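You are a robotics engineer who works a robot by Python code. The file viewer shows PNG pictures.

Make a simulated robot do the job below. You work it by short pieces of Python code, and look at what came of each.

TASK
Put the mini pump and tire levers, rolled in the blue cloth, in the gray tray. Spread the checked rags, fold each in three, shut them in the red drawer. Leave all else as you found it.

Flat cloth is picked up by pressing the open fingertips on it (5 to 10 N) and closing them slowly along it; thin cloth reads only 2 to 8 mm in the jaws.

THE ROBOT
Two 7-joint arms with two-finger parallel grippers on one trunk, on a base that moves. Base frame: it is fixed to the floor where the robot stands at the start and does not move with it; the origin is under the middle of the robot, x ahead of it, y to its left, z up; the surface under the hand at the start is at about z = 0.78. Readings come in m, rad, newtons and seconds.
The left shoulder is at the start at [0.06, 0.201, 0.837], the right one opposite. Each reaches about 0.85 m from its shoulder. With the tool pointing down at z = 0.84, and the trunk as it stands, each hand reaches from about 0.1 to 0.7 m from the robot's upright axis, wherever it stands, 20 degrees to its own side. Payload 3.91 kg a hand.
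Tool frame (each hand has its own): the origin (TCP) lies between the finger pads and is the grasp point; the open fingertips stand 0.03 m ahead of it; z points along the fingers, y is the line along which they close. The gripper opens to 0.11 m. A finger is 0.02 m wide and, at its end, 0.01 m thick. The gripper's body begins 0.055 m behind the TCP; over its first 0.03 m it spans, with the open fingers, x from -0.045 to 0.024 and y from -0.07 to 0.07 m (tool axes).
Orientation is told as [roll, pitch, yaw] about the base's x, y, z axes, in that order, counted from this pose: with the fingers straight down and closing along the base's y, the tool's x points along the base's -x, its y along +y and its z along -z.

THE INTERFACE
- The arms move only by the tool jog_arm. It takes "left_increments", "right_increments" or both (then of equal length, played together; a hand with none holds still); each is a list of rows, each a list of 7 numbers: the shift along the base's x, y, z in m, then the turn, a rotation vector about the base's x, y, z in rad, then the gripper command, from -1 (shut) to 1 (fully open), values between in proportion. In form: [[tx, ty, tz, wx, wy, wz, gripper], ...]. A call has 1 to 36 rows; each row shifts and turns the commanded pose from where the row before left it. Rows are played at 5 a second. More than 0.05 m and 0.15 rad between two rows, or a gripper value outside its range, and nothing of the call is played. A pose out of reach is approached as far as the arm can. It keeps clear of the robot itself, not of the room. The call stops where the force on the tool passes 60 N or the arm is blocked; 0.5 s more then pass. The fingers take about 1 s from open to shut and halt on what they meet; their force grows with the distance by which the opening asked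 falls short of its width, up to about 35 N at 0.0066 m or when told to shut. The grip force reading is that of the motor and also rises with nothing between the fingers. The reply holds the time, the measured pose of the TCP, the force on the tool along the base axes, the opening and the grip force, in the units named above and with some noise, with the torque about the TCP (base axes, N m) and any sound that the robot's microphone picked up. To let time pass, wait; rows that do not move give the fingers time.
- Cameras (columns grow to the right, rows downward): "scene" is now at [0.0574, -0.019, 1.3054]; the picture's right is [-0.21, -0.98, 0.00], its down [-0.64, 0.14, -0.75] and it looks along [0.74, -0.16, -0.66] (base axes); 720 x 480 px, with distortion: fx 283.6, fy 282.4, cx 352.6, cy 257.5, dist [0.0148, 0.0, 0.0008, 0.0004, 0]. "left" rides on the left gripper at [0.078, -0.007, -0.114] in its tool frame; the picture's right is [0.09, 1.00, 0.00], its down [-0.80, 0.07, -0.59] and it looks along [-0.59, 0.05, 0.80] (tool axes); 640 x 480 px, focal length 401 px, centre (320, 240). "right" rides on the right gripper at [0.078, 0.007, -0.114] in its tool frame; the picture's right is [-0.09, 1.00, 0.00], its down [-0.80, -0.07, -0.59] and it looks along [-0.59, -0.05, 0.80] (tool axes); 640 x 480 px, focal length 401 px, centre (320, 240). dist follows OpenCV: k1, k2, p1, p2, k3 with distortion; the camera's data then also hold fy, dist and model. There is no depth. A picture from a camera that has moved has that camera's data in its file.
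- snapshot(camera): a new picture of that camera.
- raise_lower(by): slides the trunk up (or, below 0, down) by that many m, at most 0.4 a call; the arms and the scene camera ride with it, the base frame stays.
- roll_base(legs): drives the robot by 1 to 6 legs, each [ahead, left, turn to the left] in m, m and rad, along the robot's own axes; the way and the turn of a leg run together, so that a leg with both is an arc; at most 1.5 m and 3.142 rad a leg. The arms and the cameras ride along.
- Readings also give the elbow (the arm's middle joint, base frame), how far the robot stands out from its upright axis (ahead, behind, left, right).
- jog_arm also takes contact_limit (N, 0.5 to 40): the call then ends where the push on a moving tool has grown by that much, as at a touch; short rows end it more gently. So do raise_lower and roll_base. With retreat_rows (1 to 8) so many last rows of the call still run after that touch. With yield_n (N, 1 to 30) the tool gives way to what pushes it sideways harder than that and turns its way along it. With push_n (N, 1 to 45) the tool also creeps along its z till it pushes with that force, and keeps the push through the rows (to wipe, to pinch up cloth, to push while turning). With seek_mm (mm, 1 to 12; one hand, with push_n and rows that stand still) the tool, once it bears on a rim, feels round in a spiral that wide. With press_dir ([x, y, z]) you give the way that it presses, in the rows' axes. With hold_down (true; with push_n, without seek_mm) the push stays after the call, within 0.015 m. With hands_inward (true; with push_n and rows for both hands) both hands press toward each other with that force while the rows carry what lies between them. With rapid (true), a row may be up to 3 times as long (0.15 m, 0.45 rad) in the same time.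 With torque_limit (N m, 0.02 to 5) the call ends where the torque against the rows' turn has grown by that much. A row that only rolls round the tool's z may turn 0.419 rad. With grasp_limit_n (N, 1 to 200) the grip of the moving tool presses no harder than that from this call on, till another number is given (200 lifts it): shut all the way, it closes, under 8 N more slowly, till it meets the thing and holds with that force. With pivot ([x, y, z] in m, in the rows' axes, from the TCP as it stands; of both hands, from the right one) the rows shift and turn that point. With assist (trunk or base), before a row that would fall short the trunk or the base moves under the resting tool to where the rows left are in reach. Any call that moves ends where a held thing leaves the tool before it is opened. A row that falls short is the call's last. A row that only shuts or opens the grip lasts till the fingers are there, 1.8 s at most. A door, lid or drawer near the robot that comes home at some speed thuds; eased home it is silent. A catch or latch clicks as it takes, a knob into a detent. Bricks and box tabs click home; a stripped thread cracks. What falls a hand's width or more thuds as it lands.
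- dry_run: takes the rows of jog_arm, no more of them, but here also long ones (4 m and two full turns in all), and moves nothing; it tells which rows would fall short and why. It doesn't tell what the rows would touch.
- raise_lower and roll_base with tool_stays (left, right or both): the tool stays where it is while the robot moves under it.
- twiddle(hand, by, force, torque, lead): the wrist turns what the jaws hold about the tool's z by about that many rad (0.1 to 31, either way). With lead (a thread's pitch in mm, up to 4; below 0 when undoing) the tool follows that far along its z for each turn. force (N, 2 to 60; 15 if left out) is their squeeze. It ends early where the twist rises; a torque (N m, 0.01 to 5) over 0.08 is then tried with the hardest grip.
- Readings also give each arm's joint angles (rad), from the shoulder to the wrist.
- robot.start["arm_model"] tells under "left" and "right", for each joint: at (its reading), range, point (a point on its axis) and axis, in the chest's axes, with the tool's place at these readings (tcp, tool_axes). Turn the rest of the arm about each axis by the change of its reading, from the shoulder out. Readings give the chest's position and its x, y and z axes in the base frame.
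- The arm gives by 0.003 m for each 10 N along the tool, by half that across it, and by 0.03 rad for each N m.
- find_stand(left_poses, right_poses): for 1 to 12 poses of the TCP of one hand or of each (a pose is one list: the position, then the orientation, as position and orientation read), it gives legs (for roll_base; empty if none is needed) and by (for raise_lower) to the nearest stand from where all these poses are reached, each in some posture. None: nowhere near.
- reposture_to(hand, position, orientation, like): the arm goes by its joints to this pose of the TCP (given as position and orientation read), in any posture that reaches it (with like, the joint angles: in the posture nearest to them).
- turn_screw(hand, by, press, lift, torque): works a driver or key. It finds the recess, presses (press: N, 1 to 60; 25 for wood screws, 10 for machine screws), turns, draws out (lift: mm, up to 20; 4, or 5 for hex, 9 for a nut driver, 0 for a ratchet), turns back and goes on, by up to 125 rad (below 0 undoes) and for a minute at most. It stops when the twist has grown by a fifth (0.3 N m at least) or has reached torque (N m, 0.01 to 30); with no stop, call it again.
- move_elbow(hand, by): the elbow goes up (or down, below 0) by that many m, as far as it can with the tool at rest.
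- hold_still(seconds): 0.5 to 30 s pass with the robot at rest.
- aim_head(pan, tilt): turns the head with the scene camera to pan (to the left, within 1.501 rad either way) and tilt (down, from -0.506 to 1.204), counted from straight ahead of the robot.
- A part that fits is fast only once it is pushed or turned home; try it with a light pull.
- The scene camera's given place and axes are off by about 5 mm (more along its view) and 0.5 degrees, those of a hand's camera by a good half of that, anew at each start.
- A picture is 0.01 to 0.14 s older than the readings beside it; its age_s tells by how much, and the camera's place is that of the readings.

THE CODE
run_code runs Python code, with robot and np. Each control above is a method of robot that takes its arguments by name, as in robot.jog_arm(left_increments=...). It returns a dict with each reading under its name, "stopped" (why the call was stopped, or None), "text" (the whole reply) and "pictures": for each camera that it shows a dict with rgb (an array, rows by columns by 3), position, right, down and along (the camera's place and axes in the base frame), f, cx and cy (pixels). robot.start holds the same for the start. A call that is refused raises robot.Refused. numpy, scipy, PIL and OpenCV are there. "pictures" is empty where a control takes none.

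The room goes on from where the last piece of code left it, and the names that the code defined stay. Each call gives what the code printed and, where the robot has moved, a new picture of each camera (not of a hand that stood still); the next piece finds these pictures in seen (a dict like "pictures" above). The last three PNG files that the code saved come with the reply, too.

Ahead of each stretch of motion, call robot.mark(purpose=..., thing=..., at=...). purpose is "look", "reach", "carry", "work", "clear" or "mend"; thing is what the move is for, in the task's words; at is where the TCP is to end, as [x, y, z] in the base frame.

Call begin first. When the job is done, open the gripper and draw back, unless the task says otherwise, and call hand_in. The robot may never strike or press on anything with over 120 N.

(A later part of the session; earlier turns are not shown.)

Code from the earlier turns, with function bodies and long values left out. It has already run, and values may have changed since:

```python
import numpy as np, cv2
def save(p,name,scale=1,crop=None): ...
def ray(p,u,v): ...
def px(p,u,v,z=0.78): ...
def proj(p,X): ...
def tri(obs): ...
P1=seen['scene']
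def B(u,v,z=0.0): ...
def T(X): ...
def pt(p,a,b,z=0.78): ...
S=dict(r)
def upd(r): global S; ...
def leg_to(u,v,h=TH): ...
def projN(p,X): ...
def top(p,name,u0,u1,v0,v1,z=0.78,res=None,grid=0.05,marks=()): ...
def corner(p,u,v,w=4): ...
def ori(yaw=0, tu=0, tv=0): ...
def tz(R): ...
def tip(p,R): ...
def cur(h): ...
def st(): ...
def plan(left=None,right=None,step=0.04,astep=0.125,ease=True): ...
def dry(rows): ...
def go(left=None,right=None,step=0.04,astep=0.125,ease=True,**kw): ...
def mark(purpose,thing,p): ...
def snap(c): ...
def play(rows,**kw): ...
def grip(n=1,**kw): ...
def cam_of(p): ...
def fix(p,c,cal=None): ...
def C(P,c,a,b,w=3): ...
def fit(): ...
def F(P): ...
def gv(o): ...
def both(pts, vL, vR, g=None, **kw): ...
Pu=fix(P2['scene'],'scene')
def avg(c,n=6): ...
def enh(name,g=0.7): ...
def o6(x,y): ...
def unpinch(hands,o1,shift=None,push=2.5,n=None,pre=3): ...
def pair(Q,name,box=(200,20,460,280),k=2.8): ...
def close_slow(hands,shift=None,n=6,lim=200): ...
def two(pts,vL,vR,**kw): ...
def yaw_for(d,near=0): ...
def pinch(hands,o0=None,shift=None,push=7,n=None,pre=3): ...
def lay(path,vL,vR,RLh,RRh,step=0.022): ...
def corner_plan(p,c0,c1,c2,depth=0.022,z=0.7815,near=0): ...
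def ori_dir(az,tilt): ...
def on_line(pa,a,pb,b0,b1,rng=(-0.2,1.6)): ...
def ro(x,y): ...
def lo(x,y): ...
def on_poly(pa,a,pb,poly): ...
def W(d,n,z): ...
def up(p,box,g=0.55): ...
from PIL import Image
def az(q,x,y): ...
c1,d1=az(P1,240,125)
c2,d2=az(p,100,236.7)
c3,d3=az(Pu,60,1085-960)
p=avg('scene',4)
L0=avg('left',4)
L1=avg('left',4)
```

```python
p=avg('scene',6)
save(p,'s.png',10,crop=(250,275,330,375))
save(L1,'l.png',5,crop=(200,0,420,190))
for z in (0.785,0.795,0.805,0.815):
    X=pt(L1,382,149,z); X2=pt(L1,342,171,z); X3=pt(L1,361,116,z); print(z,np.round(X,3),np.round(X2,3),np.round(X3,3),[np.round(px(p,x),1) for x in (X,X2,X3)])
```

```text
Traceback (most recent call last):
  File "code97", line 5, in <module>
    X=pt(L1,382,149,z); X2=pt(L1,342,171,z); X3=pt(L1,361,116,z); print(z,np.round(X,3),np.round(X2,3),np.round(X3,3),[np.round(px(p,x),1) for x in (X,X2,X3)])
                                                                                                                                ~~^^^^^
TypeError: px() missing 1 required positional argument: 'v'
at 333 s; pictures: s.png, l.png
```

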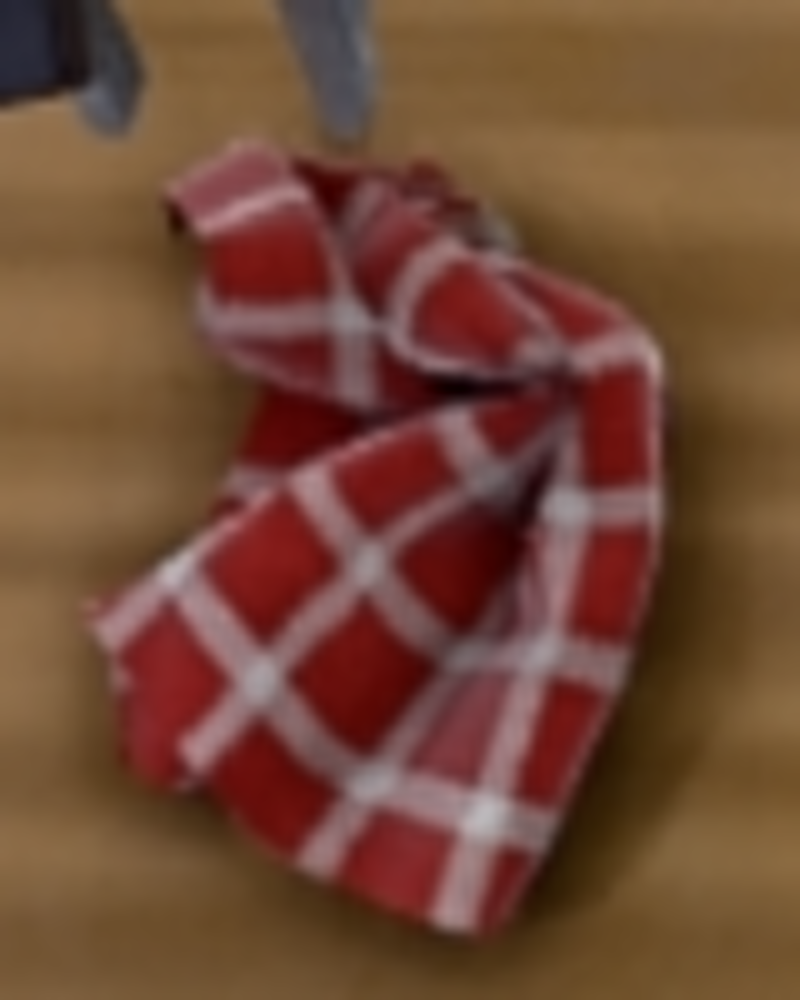

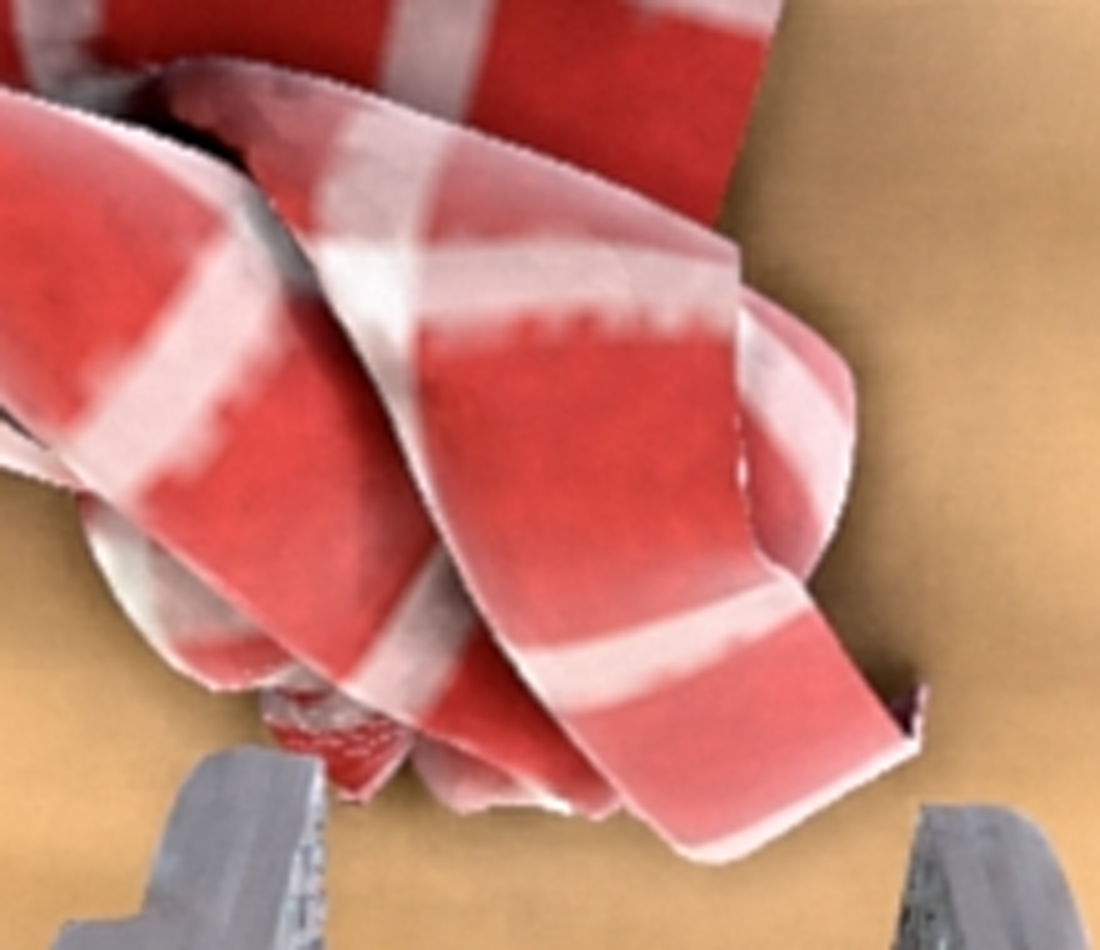

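```python
for a,b in [((383.5,149),(266.3,294.0)),((384.5,137),(267.6,298.0)),((342,172),(274.5,289.3)),((360,118),(270.2,298)),((347,52),(270.3,307)),((304,132),(281,294.2))]:
    r=tri([(L1,*a),(p,b[0]-0.5,b[1]-0.5)])
    print(a,np.round(T(r[0] if isinstance(r,tuple) else r),4), r[1] if isinstance(r,tuple) else '')
```

```text
(383.5, 149) [0.4596 1.2605 0.8159] [array([-0.2,  0.1]), array([-0.,  0.])]
(384.5, 137) [0.465  1.2658 0.7849] [array([-0.6,  0.4]), array([-0.1,  0.1])]
(342, 172) [0.4723 1.2396 0.8201] [array([ 0.8, -1.3]), array([ 0.1, -0.3])]
(360, 118) [0.4386 1.2432 0.8309] [array([-0.4,  0.3]), array([-0.1,  0.1])]
(347, 52) [0.4066 1.2331 0.8437] [array([ 2.1, -1.4]), array([ 0.4, -0.2])]
(304, 132) [0.4473 1.2165 0.834 ] [array([-0.9,  1.3]), array([-0.2,  0.2])]
at 333 s; pictures: none, as the robot has not moved
```

```python
mark('reach','red checked rag',(0.463,1.251,0.83))
Rr=ori(-60)
rows=plan(left=[((0.463,1.251,0.872),Rr,0.044)],step=0.02)
print(dry(rows)['text'][:200])
play(rows); st(); print(np.round(T(S['left_elbow']),3))
L2=avg('left',4); save(L2,'l.png',3,crop=(130,0,520,290))
```

```text
every row is in reach
left tcp [0.4637 1.2517 0.8721] tip [0.4639 1.2516 0.8421] rpy [  0.1  -0.3 -60.2] open 0.043 ff 0.1 F [0.  0.2 0. ] q [-0.061, 0.515, -0.079, 1.881, -0.44, 0.789, -0.735]
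right tcp [0.2957 0.8745 0.9002] tip [0.2956 0.8747 0.8702] rpy [ 0.2 -0.3 89.8] open 0.0304 ff 0.0 F [-0.1  0.3  0.6] q [-0.316, 0.178, 0.017, 2.403, -0.497, 0.742, -0.838]
base [0.0238 1.0301] -0.001 t 335.0 stopped None chest z 1.0163
[0.25  1.322 1.296]
at 335 s; pictures: scene, left, l.png
```

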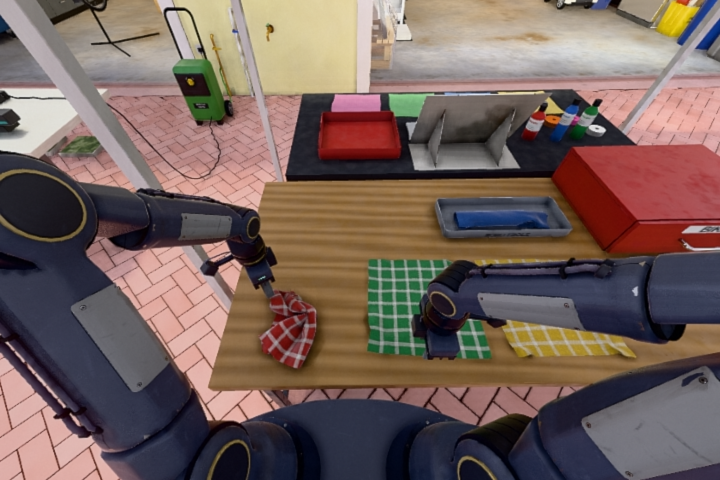

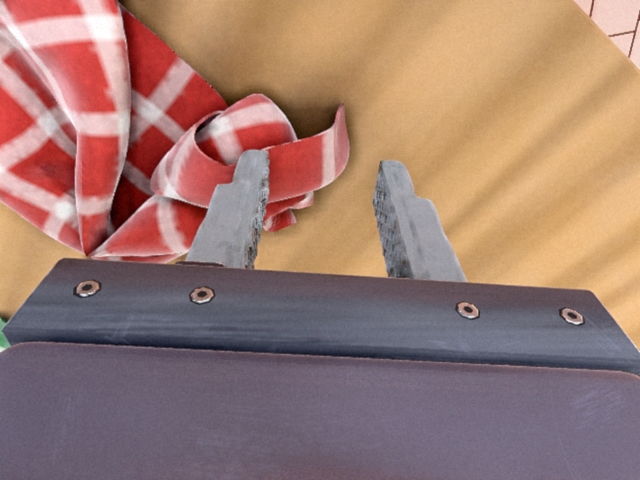

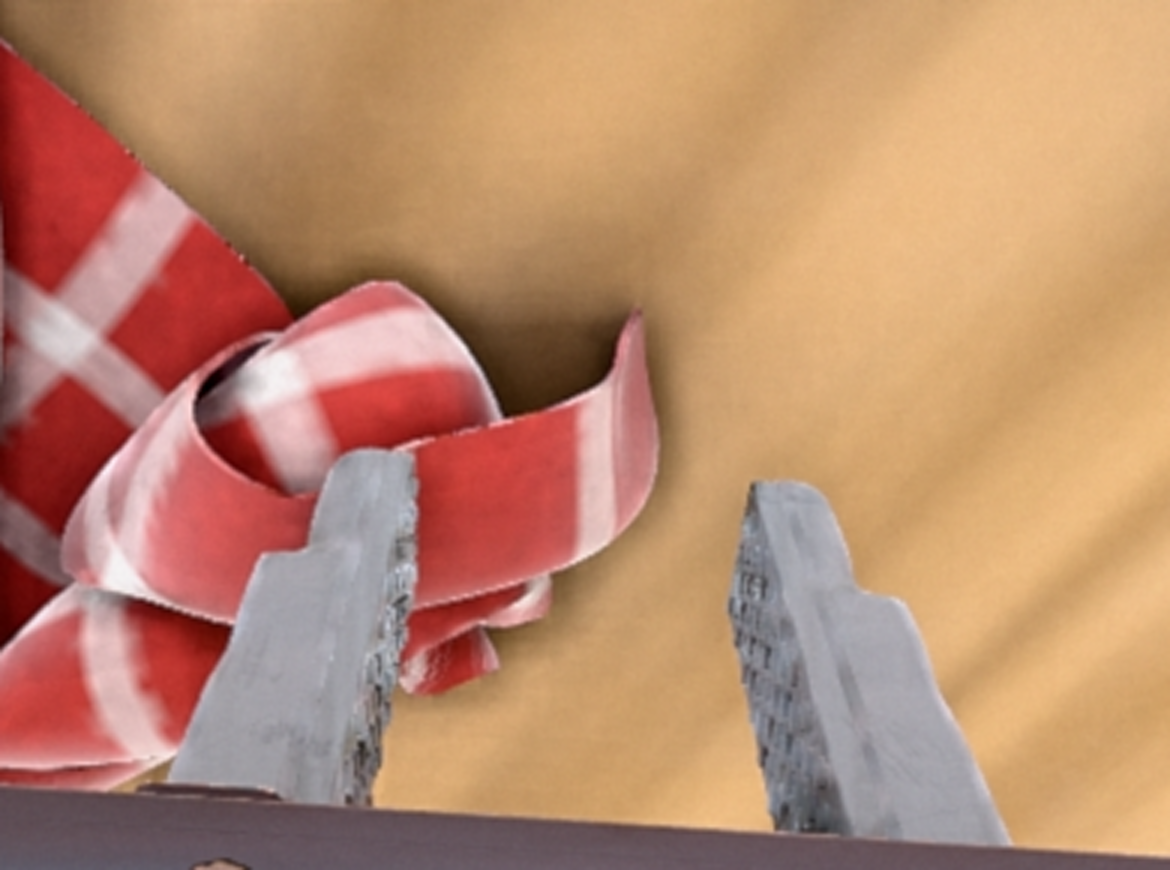

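```python
nn=np.array([0.866,0.5,0])
c=np.array([0.463,1.251,0.819])+0.006*nn+0.002*np.array([-0.5,0.866,0])
go(left=[(c,Rr,0.040)],step=0.015,contact_limit=6); st()
L3=avg('left',3); save(L3,'l.png',3,crop=(130,0,520,290))
```

```text
left tcp [0.4661 1.2549 0.8193] tip [0.4661 1.255  0.7893] rpy [  0.2   0.1 -60. ] open 0.0403 ff 0.0 F [ 0.1 -0.2  0.8] q [-0.035, 0.642, -0.113, 1.888, -0.483, 0.649, -0.705]
right tcp [0.2956 0.8744 0.9002] tip [0.2956 0.8746 0.8702] rpy [ 0.2 -0.3 89.8] open 0.0304 ff 0.0 F [-0.2  0.3  0.8] q [-0.316, 0.178, 0.017, 2.405, -0.497, 0.742, -0.838]
base [0.0238 1.0301] -0.001 t 337.5 stopped None chest z 1.0163
at 338 s; pictures: scene, left, l.png
```

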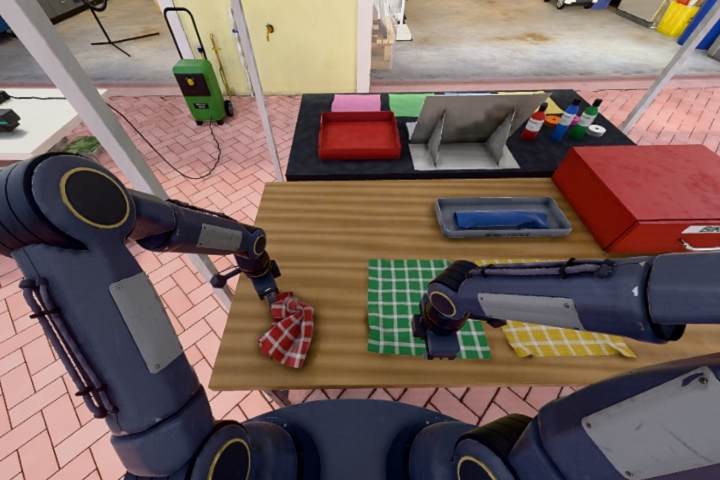

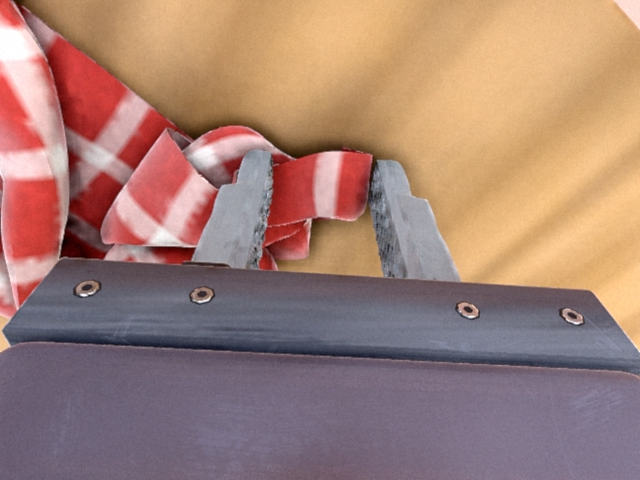

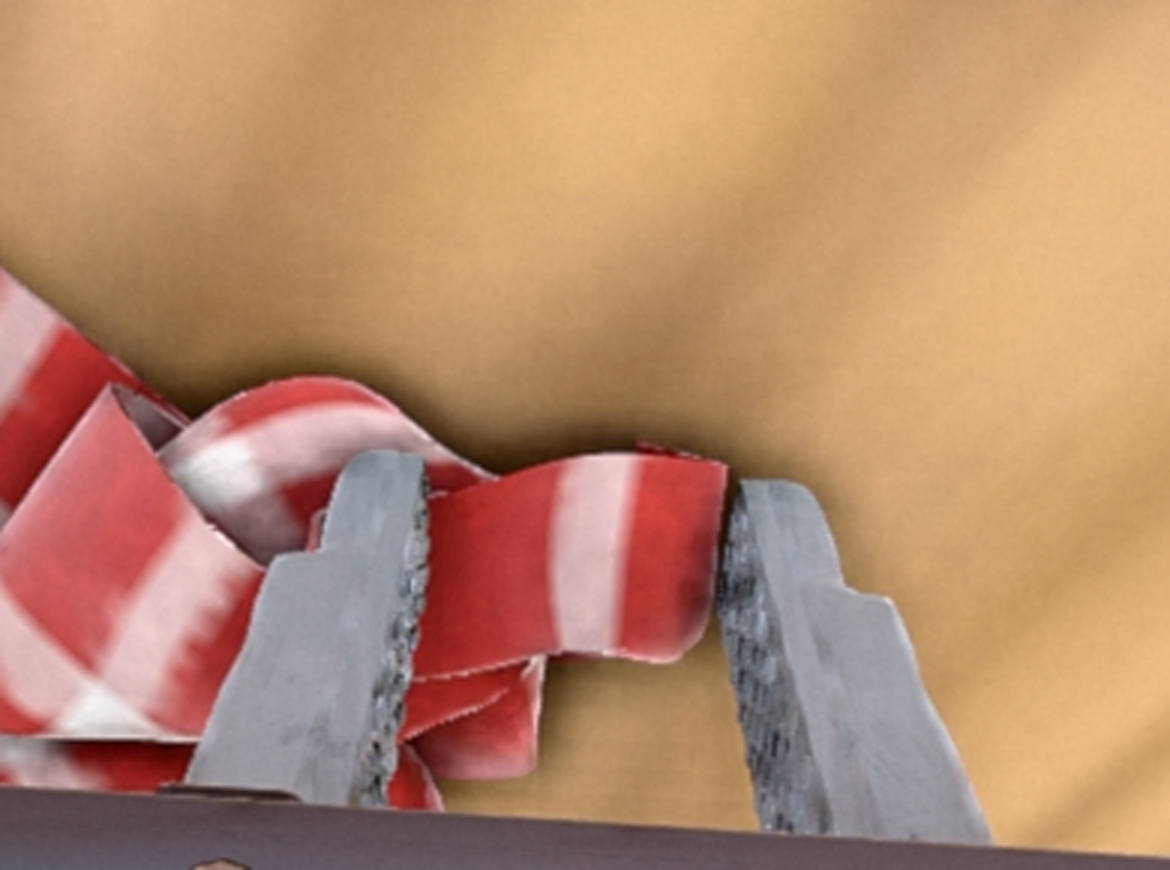

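```python
mark('work','red checked rag',tuple(c))
go(left=[(c+np.array([0,0,-0.0035]),Rr,0.040)],step=0.01); st()
close_slow(['left'],shift={'left':tuple(-0.002*nn)},n=8); st()
L3=avg('left',3); save(L3,'l.png',3,crop=(130,0,520,290))
```

```text
left tcp [0.4676 1.2564 0.8159] tip [0.4676 1.2562 0.7859] rpy [ -0.2  -0.2 -60. ] open 0.0403 ff 0.7 F [-0.6 -0.3  1.8] q [-0.017, 0.651, -0.105, 1.878, -0.476, 0.648, -0.721]
right tcp [0.2956 0.8743 0.9002] tip [0.2955 0.8744 0.8702] rpy [ 0.1 -0.3 89.8] open 0.0304 ff 0.0 F [-0.1  0.2  0.8] q [-0.316, 0.178, 0.017, 2.403, -0.497, 0.742, -0.838]
base [0.0238 1.0301] -0.001 t 338.2 stopped None chest z 1.0163
left tcp [0.4667 1.2548 0.8155] tip [0.4665 1.2547 0.7855] rpy [ -0.4   0.  -59.8] open 0.0042 ff 35.1 F [-0.3  0.   1. ] q [-0.024, 0.654, -0.106, 1.878, -0.475, 0.651, -0.712]
right tcp [0.2956 0.8745 0.9002] tip [0.2955 0.8747 0.8702] rpy [ 0.2 -0.3 89.8] open 0.0304 ff 0.0 F [-0.3  0.3  0.8] q [-0.316, 0.178, 0.017, 2.403, -0.497, 0.742, -0.838]
base [0.0238 1.0301] -0.001 t 347.1 stopped None chest z 1.0163
at 347 s; pictures: scene, left, l.png
```

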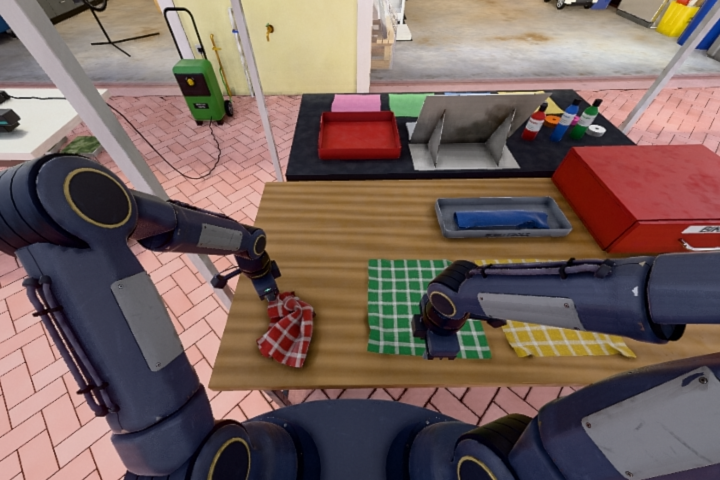

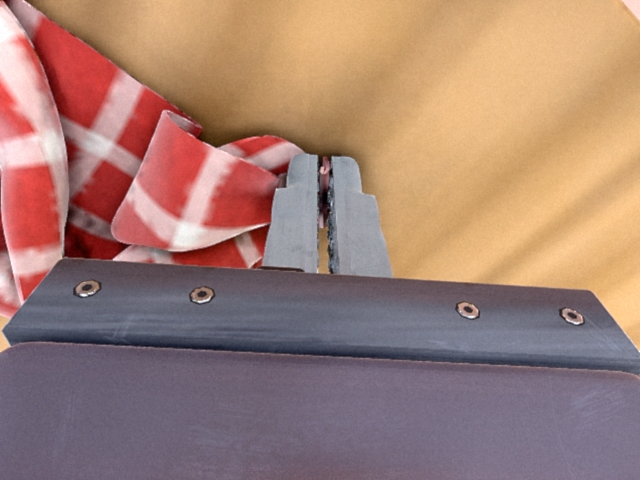

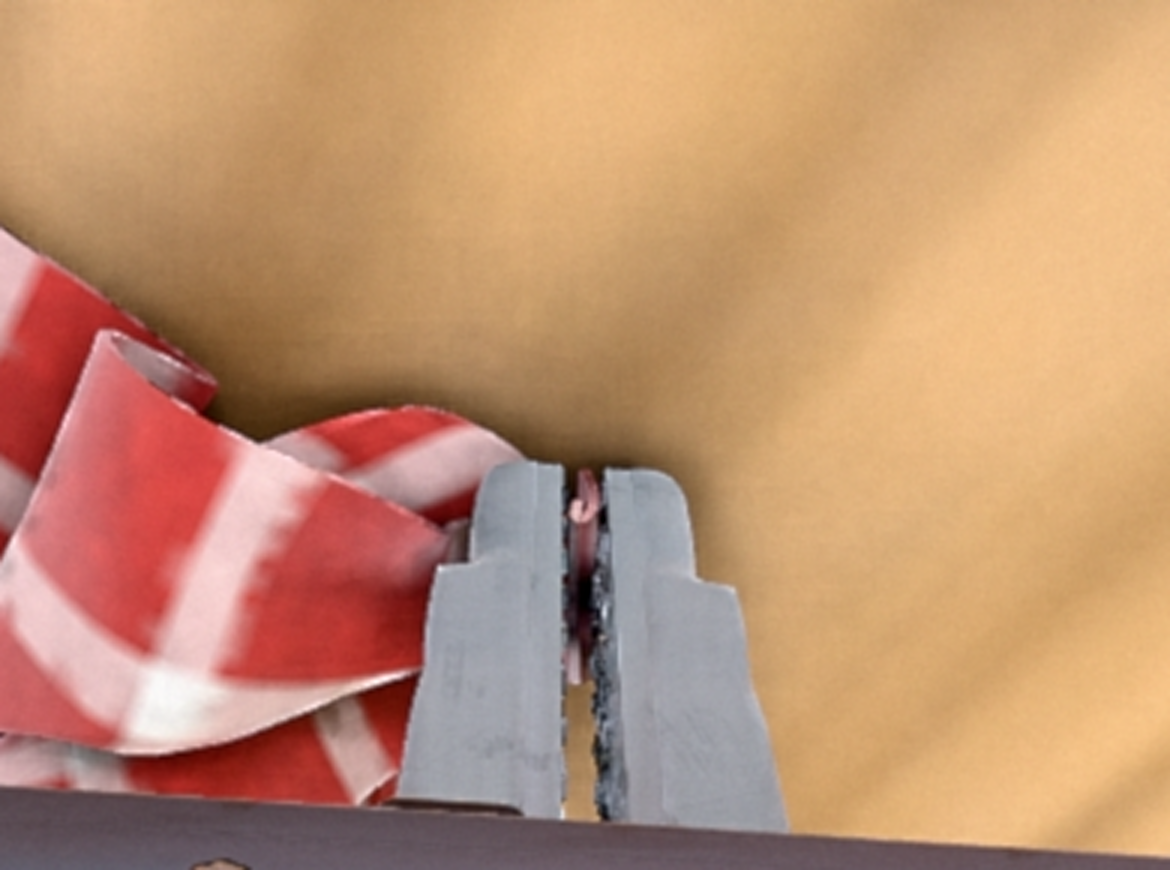

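```python
RA=ori_dir(60,68)
rows=plan(left=[((0.462,1.245,0.87),ori(-55),0.0),((0.47,1.22,1.03),ori(-25),0.0),((0.53,1.20,1.205),ori(0),0.0)],
          right=[((0.31,0.885,0.92),ori(85),0.035),((0.37,0.95,0.98),ori_dir(70,30),0.05),((0.44,1.04,1.0),RA,0.06)],step=[0.015,0.03,0.03])
print(len(rows['left']),dry(rows)['text'][:600])
```

```text
17 every row is in reach
at 347 s; pictures: scene
```

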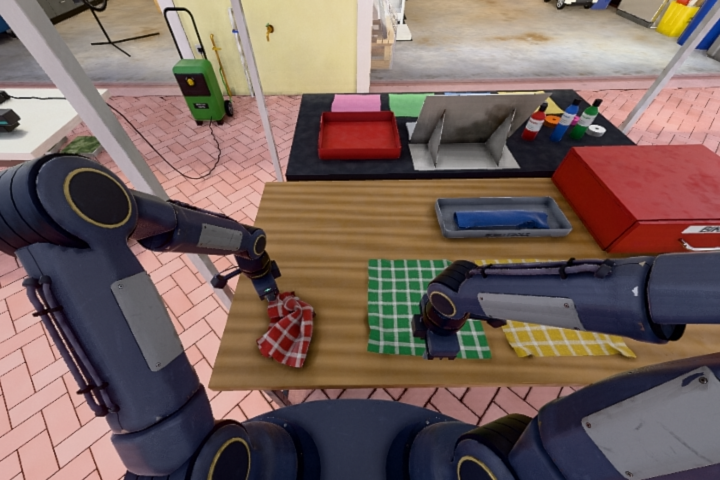

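```python
mark('carry','red checked rag',(0.53,1.20,1.205))
play(rows); st(); print(np.round(T(S['left_elbow']),3),np.round(T(S['right_elbow']),3))
p=avg('scene',4); Ra=avg('right',3)
save(p,'s.png',4,crop=(140,20,400,340)); save(Ra,'r.png',2)
```

```text
left tcp [0.53   1.1998 1.2053] tip [0.5299 1.1999 1.1753] rpy [ 0.2  0.2 -0.4] open 0.0032 ff 35.0 F [ 0.2 -0.1 -0.6] q [-0.426, 0.531, -0.154, 0.822, -0.274, 1.888, 0.213]
right tcp [0.4399 1.0398 0.9992] tip [0.4537 1.0639 0.988 ] rpy [  0.3 -68.1  59.8] open 0.0595 ff 0.0 F [-0.7  0.2  0.5] q [0.124, 0.401, 0.421, 2.279, 2.068, 0.449, -2.916]
base [0.0238 1.0301] -0.001 t 351.1 stopped None chest z 1.0163
[0.239 1.264 1.315] [0.211 0.706 1.303]
at 352 s; pictures: scene, right, left, s.png, r.png
```

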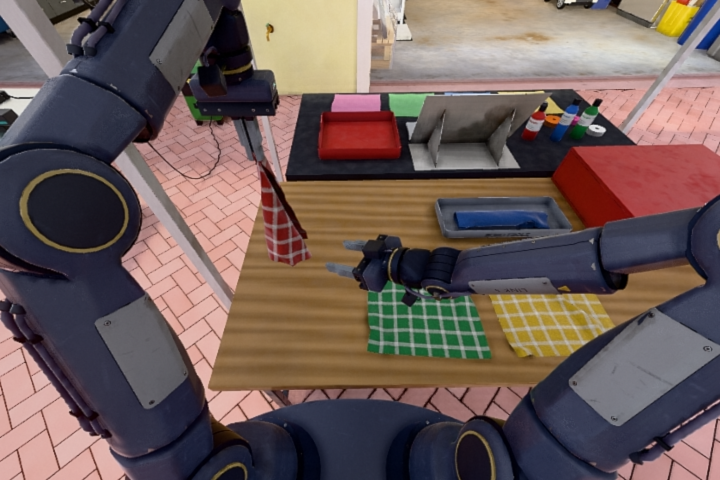

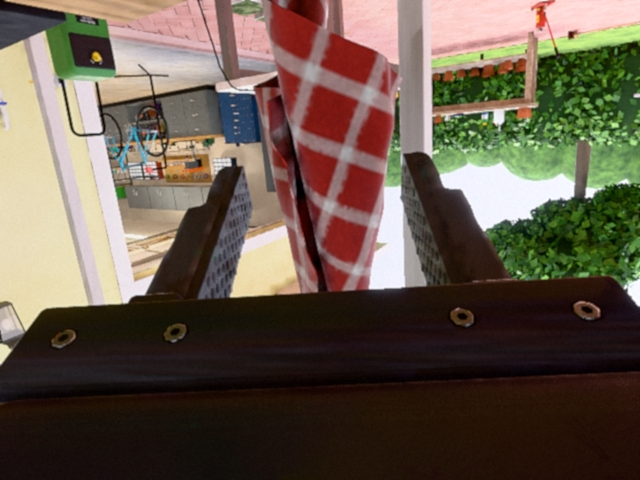

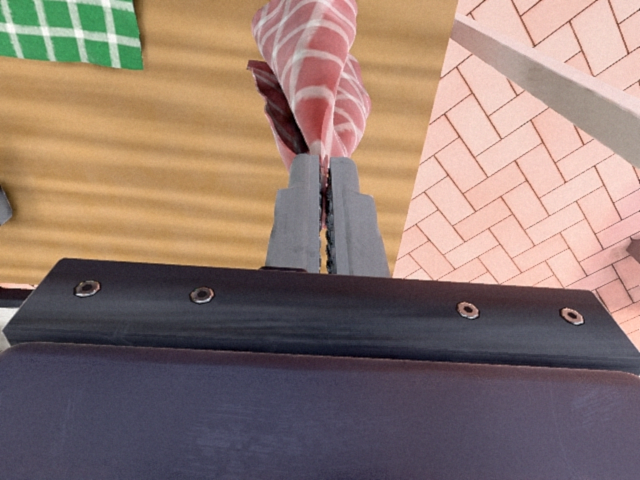

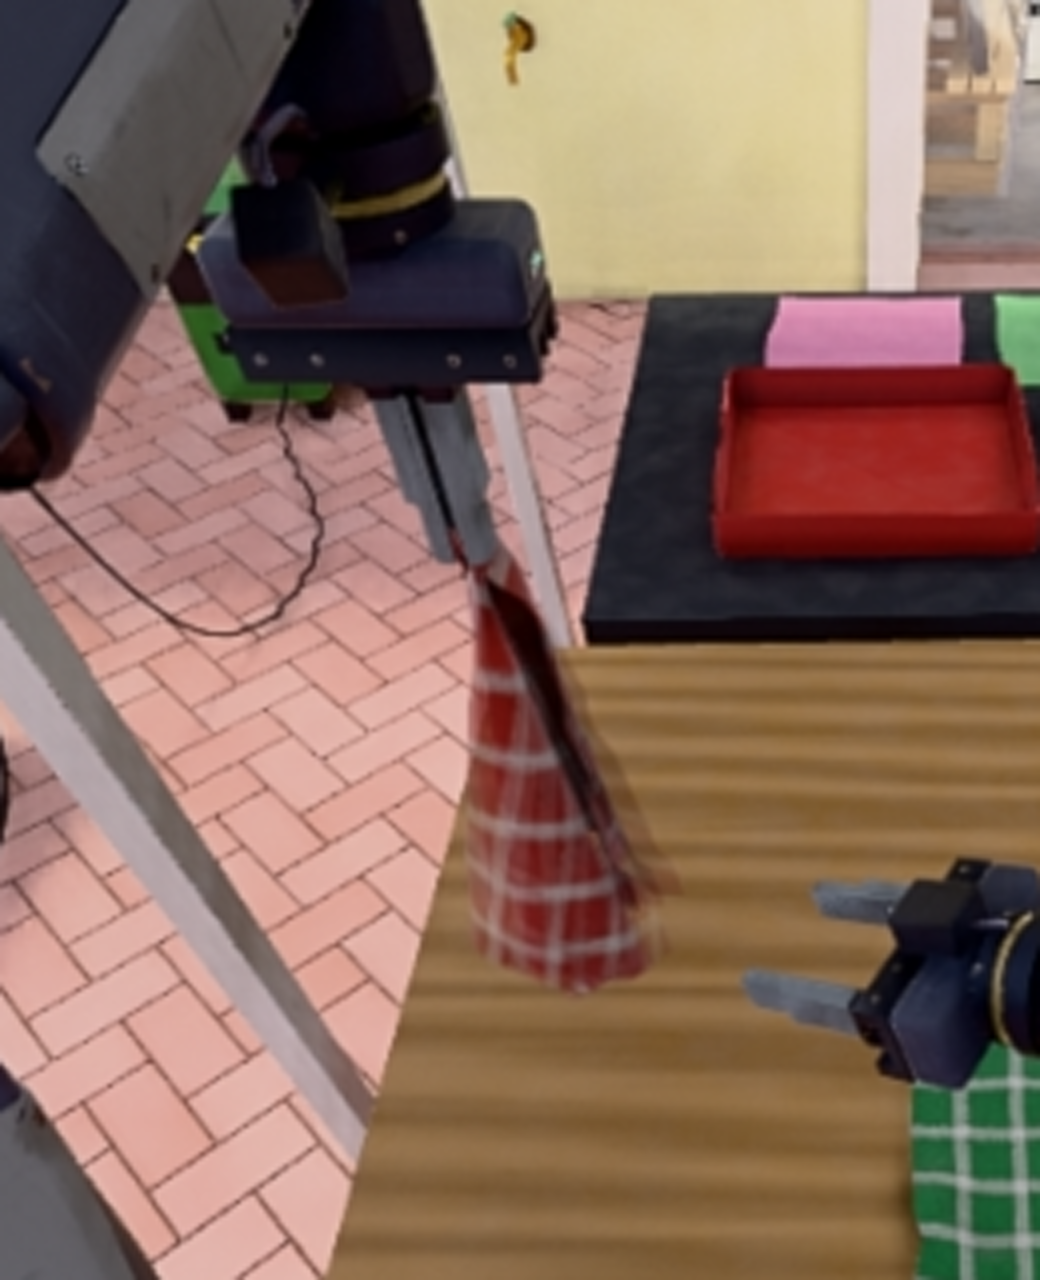

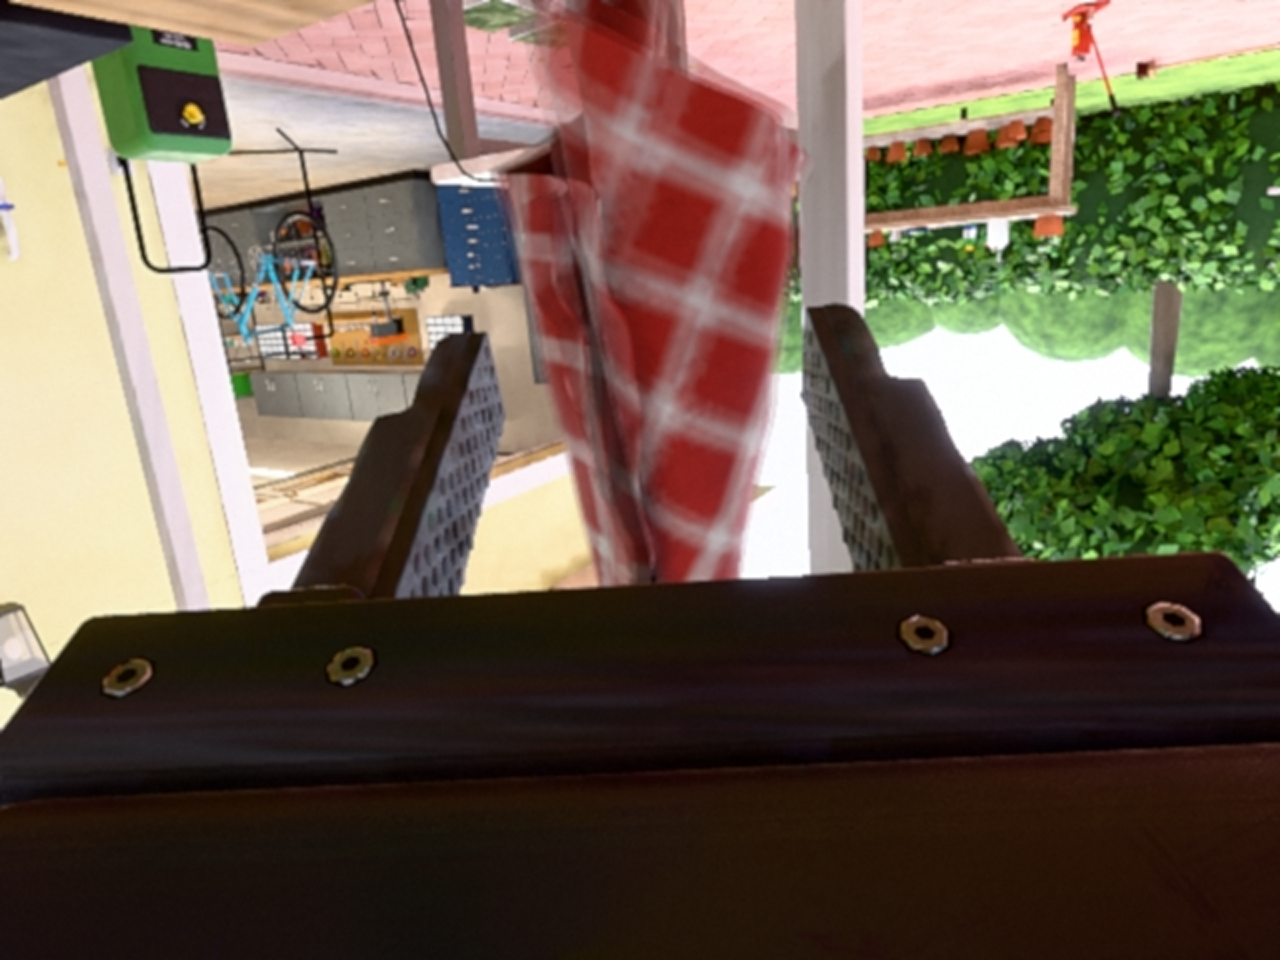

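```python
upd(robot.hold_still(seconds=2.0))
p=avg('scene',3); Ra=avg('right',2); La=avg('left',2)
save(p,'s.png',8,crop=(225,140,345,280))
Image.fromarray(cv2.resize(Ra['rgb'][0:300,180:460][::-1,::-1].astype('uint8'),None,fx=3.5,fy=3.5,interpolation=cv2.INTER_CUBIC)).save('r.png')
save(La,'l.png',5,crop=(210,0,410,190))
```

```text
at 357 s; pictures: scene, s.png, r.png, l.png
```

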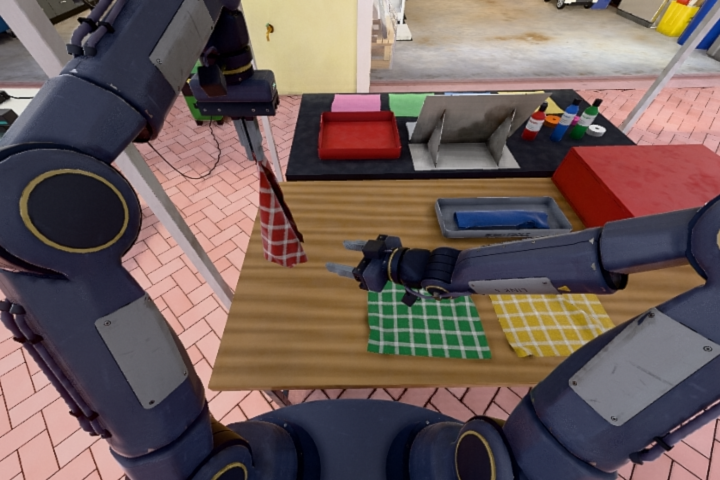

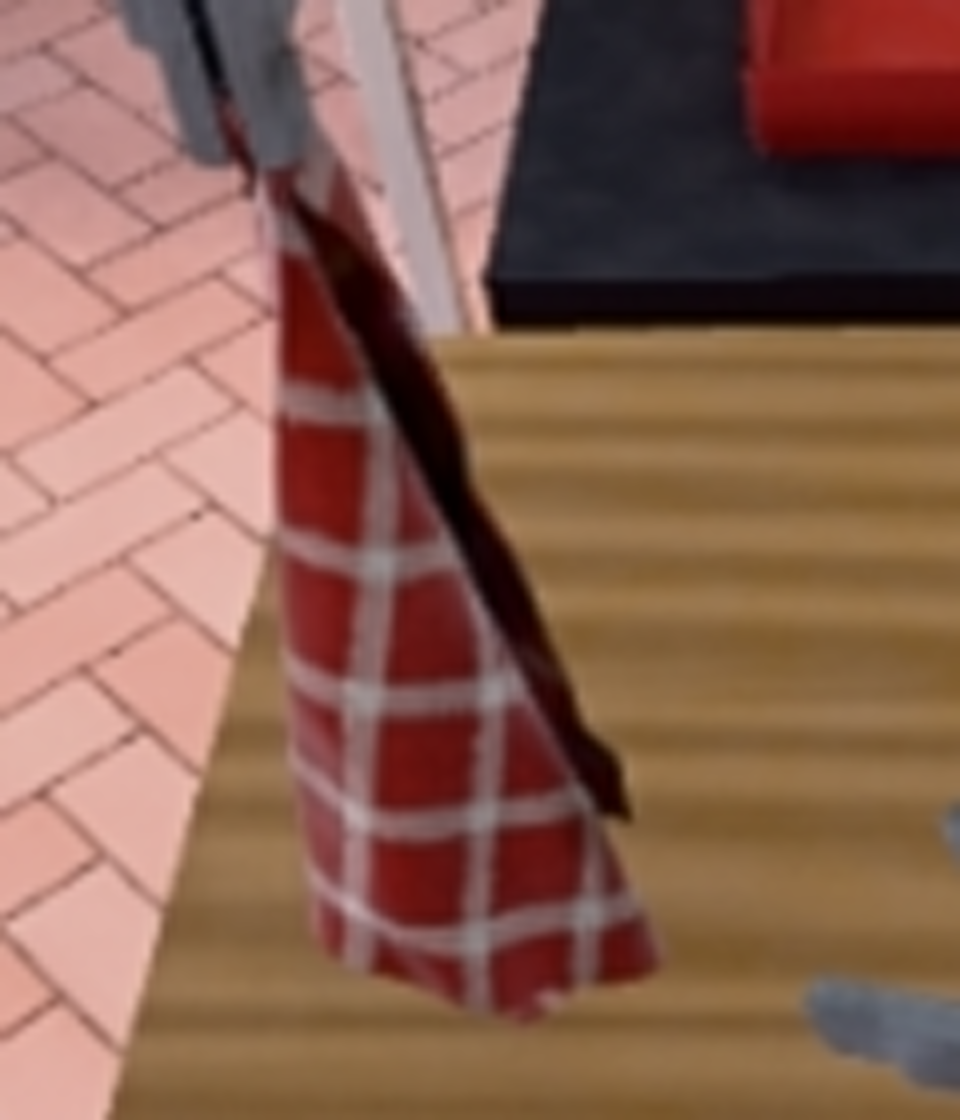

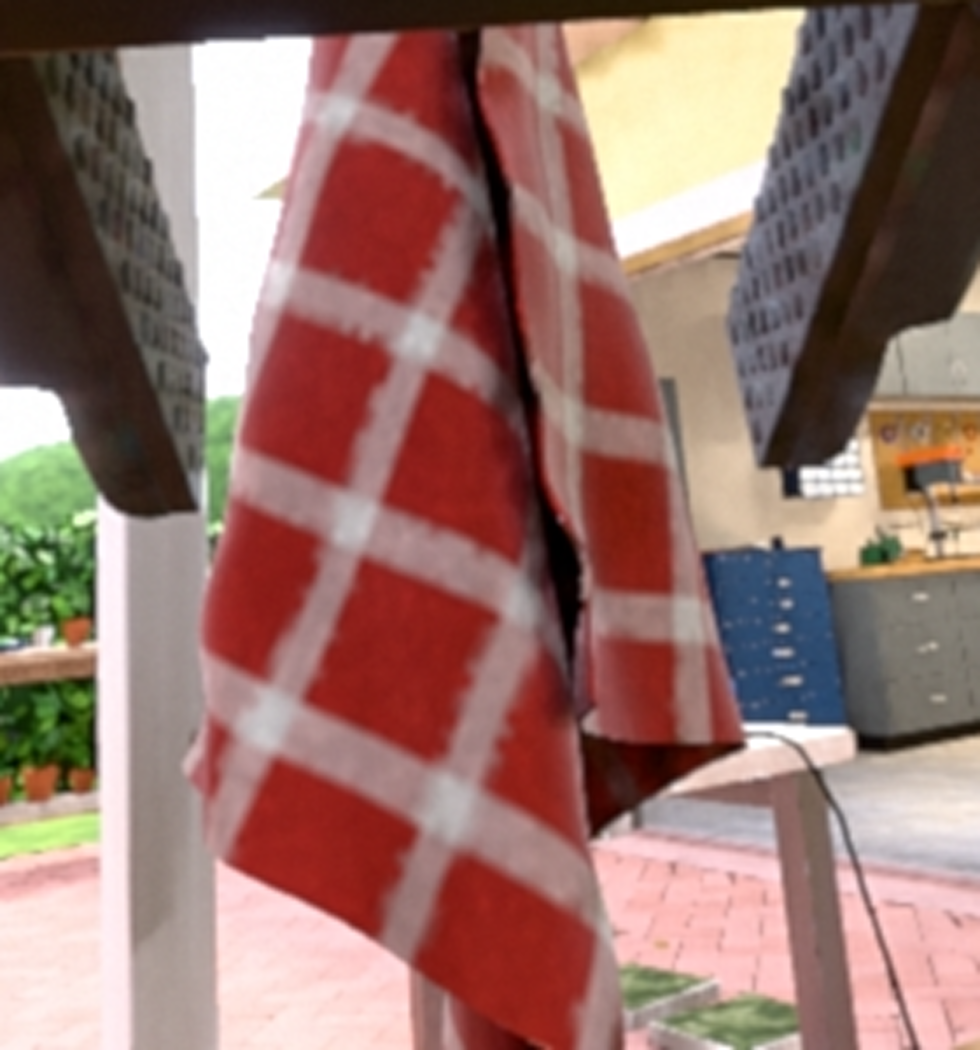

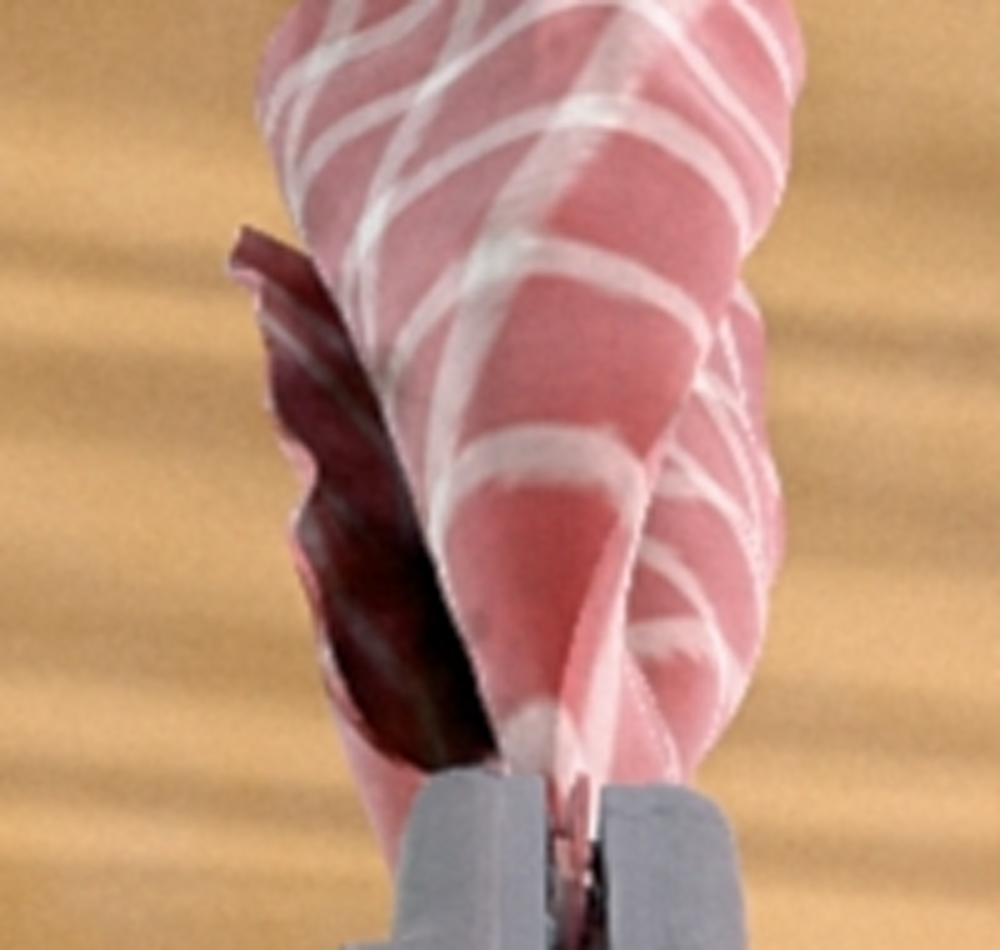

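```python
def R_(x,y): return (459.5-x/3.5,299.5-y/3.5)
def S_(x,y): return (225+x/8-0.5,140+y/8-0.5)
def L_(x,y): return (210+x/5-0.5,y/5-0.5)
def t3(obs):
    r=tri(obs); return np.round(T(r[0]),4),np.round(np.array(r[1]),1).tolist()
print('corner',t3([(Ra,*R_(586,733)),(p,*S_(630,818)),(La,*L_(245,228))]))
print('corner b',t3([(Ra,*R_(586,733)),(p,*S_(630,818))]))
print('corner c',t3([(Ra,*R_(586,733)),(La,*L_(232,265))]))
print('corner d',t3([(Ra,*R_(586,733)),(La,*L_(245,228))]))
print('fold',t3([(Ra,*R_(745,742)),(p,*S_(622,765))]))
print('fold b',t3([(Ra,*R_(745,742)),(p,*S_(630,818))]))
print('fold c',t3([(Ra,*R_(745,742)),(La,*L_(232,265))]))
print('bump',t3([(Ra,*R_(565,530)),(La,*L_(315,465))]))
print('bump2',t3([(Ra,*R_(580,570)),(La,*L_(315,465))]))
print('front fold',t3([(Ra,*R_(620,1045)),(p,*S_(660,965))]))
```

```text
corner (array([0.5272, 1.1503, 0.9426]), [[-4.3, 4.1], [0.1, 1.2], [2.1, -0.4]])
corner b (array([0.5281, 1.1522, 0.9417]), [[-3.9, 3.1], [-0.6, 1.2]])
corner c (array([0.5293, 1.1493, 0.9415]), [[-8.0, 2.8], [3.5, -5.5]])
corner d (array([0.5259, 1.1497, 0.9409]), [[-3.5, 1.2], [1.6, -2.4]])
fold (array([0.5652, 1.1575, 0.9321]), [[2.3, -1.7], [0.4, -0.7]])
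fold b (array([0.5512, 1.1502, 0.9306]), [[10.4, -7.5], [1.8, -2.9]])
fold c (array([0.5419, 1.1401, 0.9346]), [[11.9, -4.1], [-5.8, 7.2]])
bump (array([0.5475, 1.1698, 0.9803]), [[-11.5, 4.6], [6.6, -9.3]])
bump2 (array([0.5499, 1.1691, 0.9719]), [[-11.7, 4.7], [6.5, -9.1]])
front fold (array([0.5185, 1.1464, 0.8892]), [[4.0, -3.5], [0.4, -1.1]])
at 357 s; pictures: none, as the robot has not moved
```

```python
import time
time.sleep(2.5)
p=avg('scene',4); Ra=avg('right',2); La=avg('left',3)
save(p,'s.png',8,crop=(225,140,345,280))
g=(255*(Ra['rgb']/255.)**0.7).astype('uint8')
Image.fromarray(cv2.resize(g[0:300,180:460][::-1,::-1],None,fx=3.5,fy=3.5,interpolation=cv2.INTER_CUBIC)).save('r.png')
g=(255*(La['rgb']/255.)**0.6).astype('uint8')
Image.fromarray(cv2.resize(g[0:190,210:410],None,fx=5,fy=5,interpolation=cv2.INTER_CUBIC)).save('l.png')
```

```text
at 357 s; pictures: s.png, r.png, l.png
```

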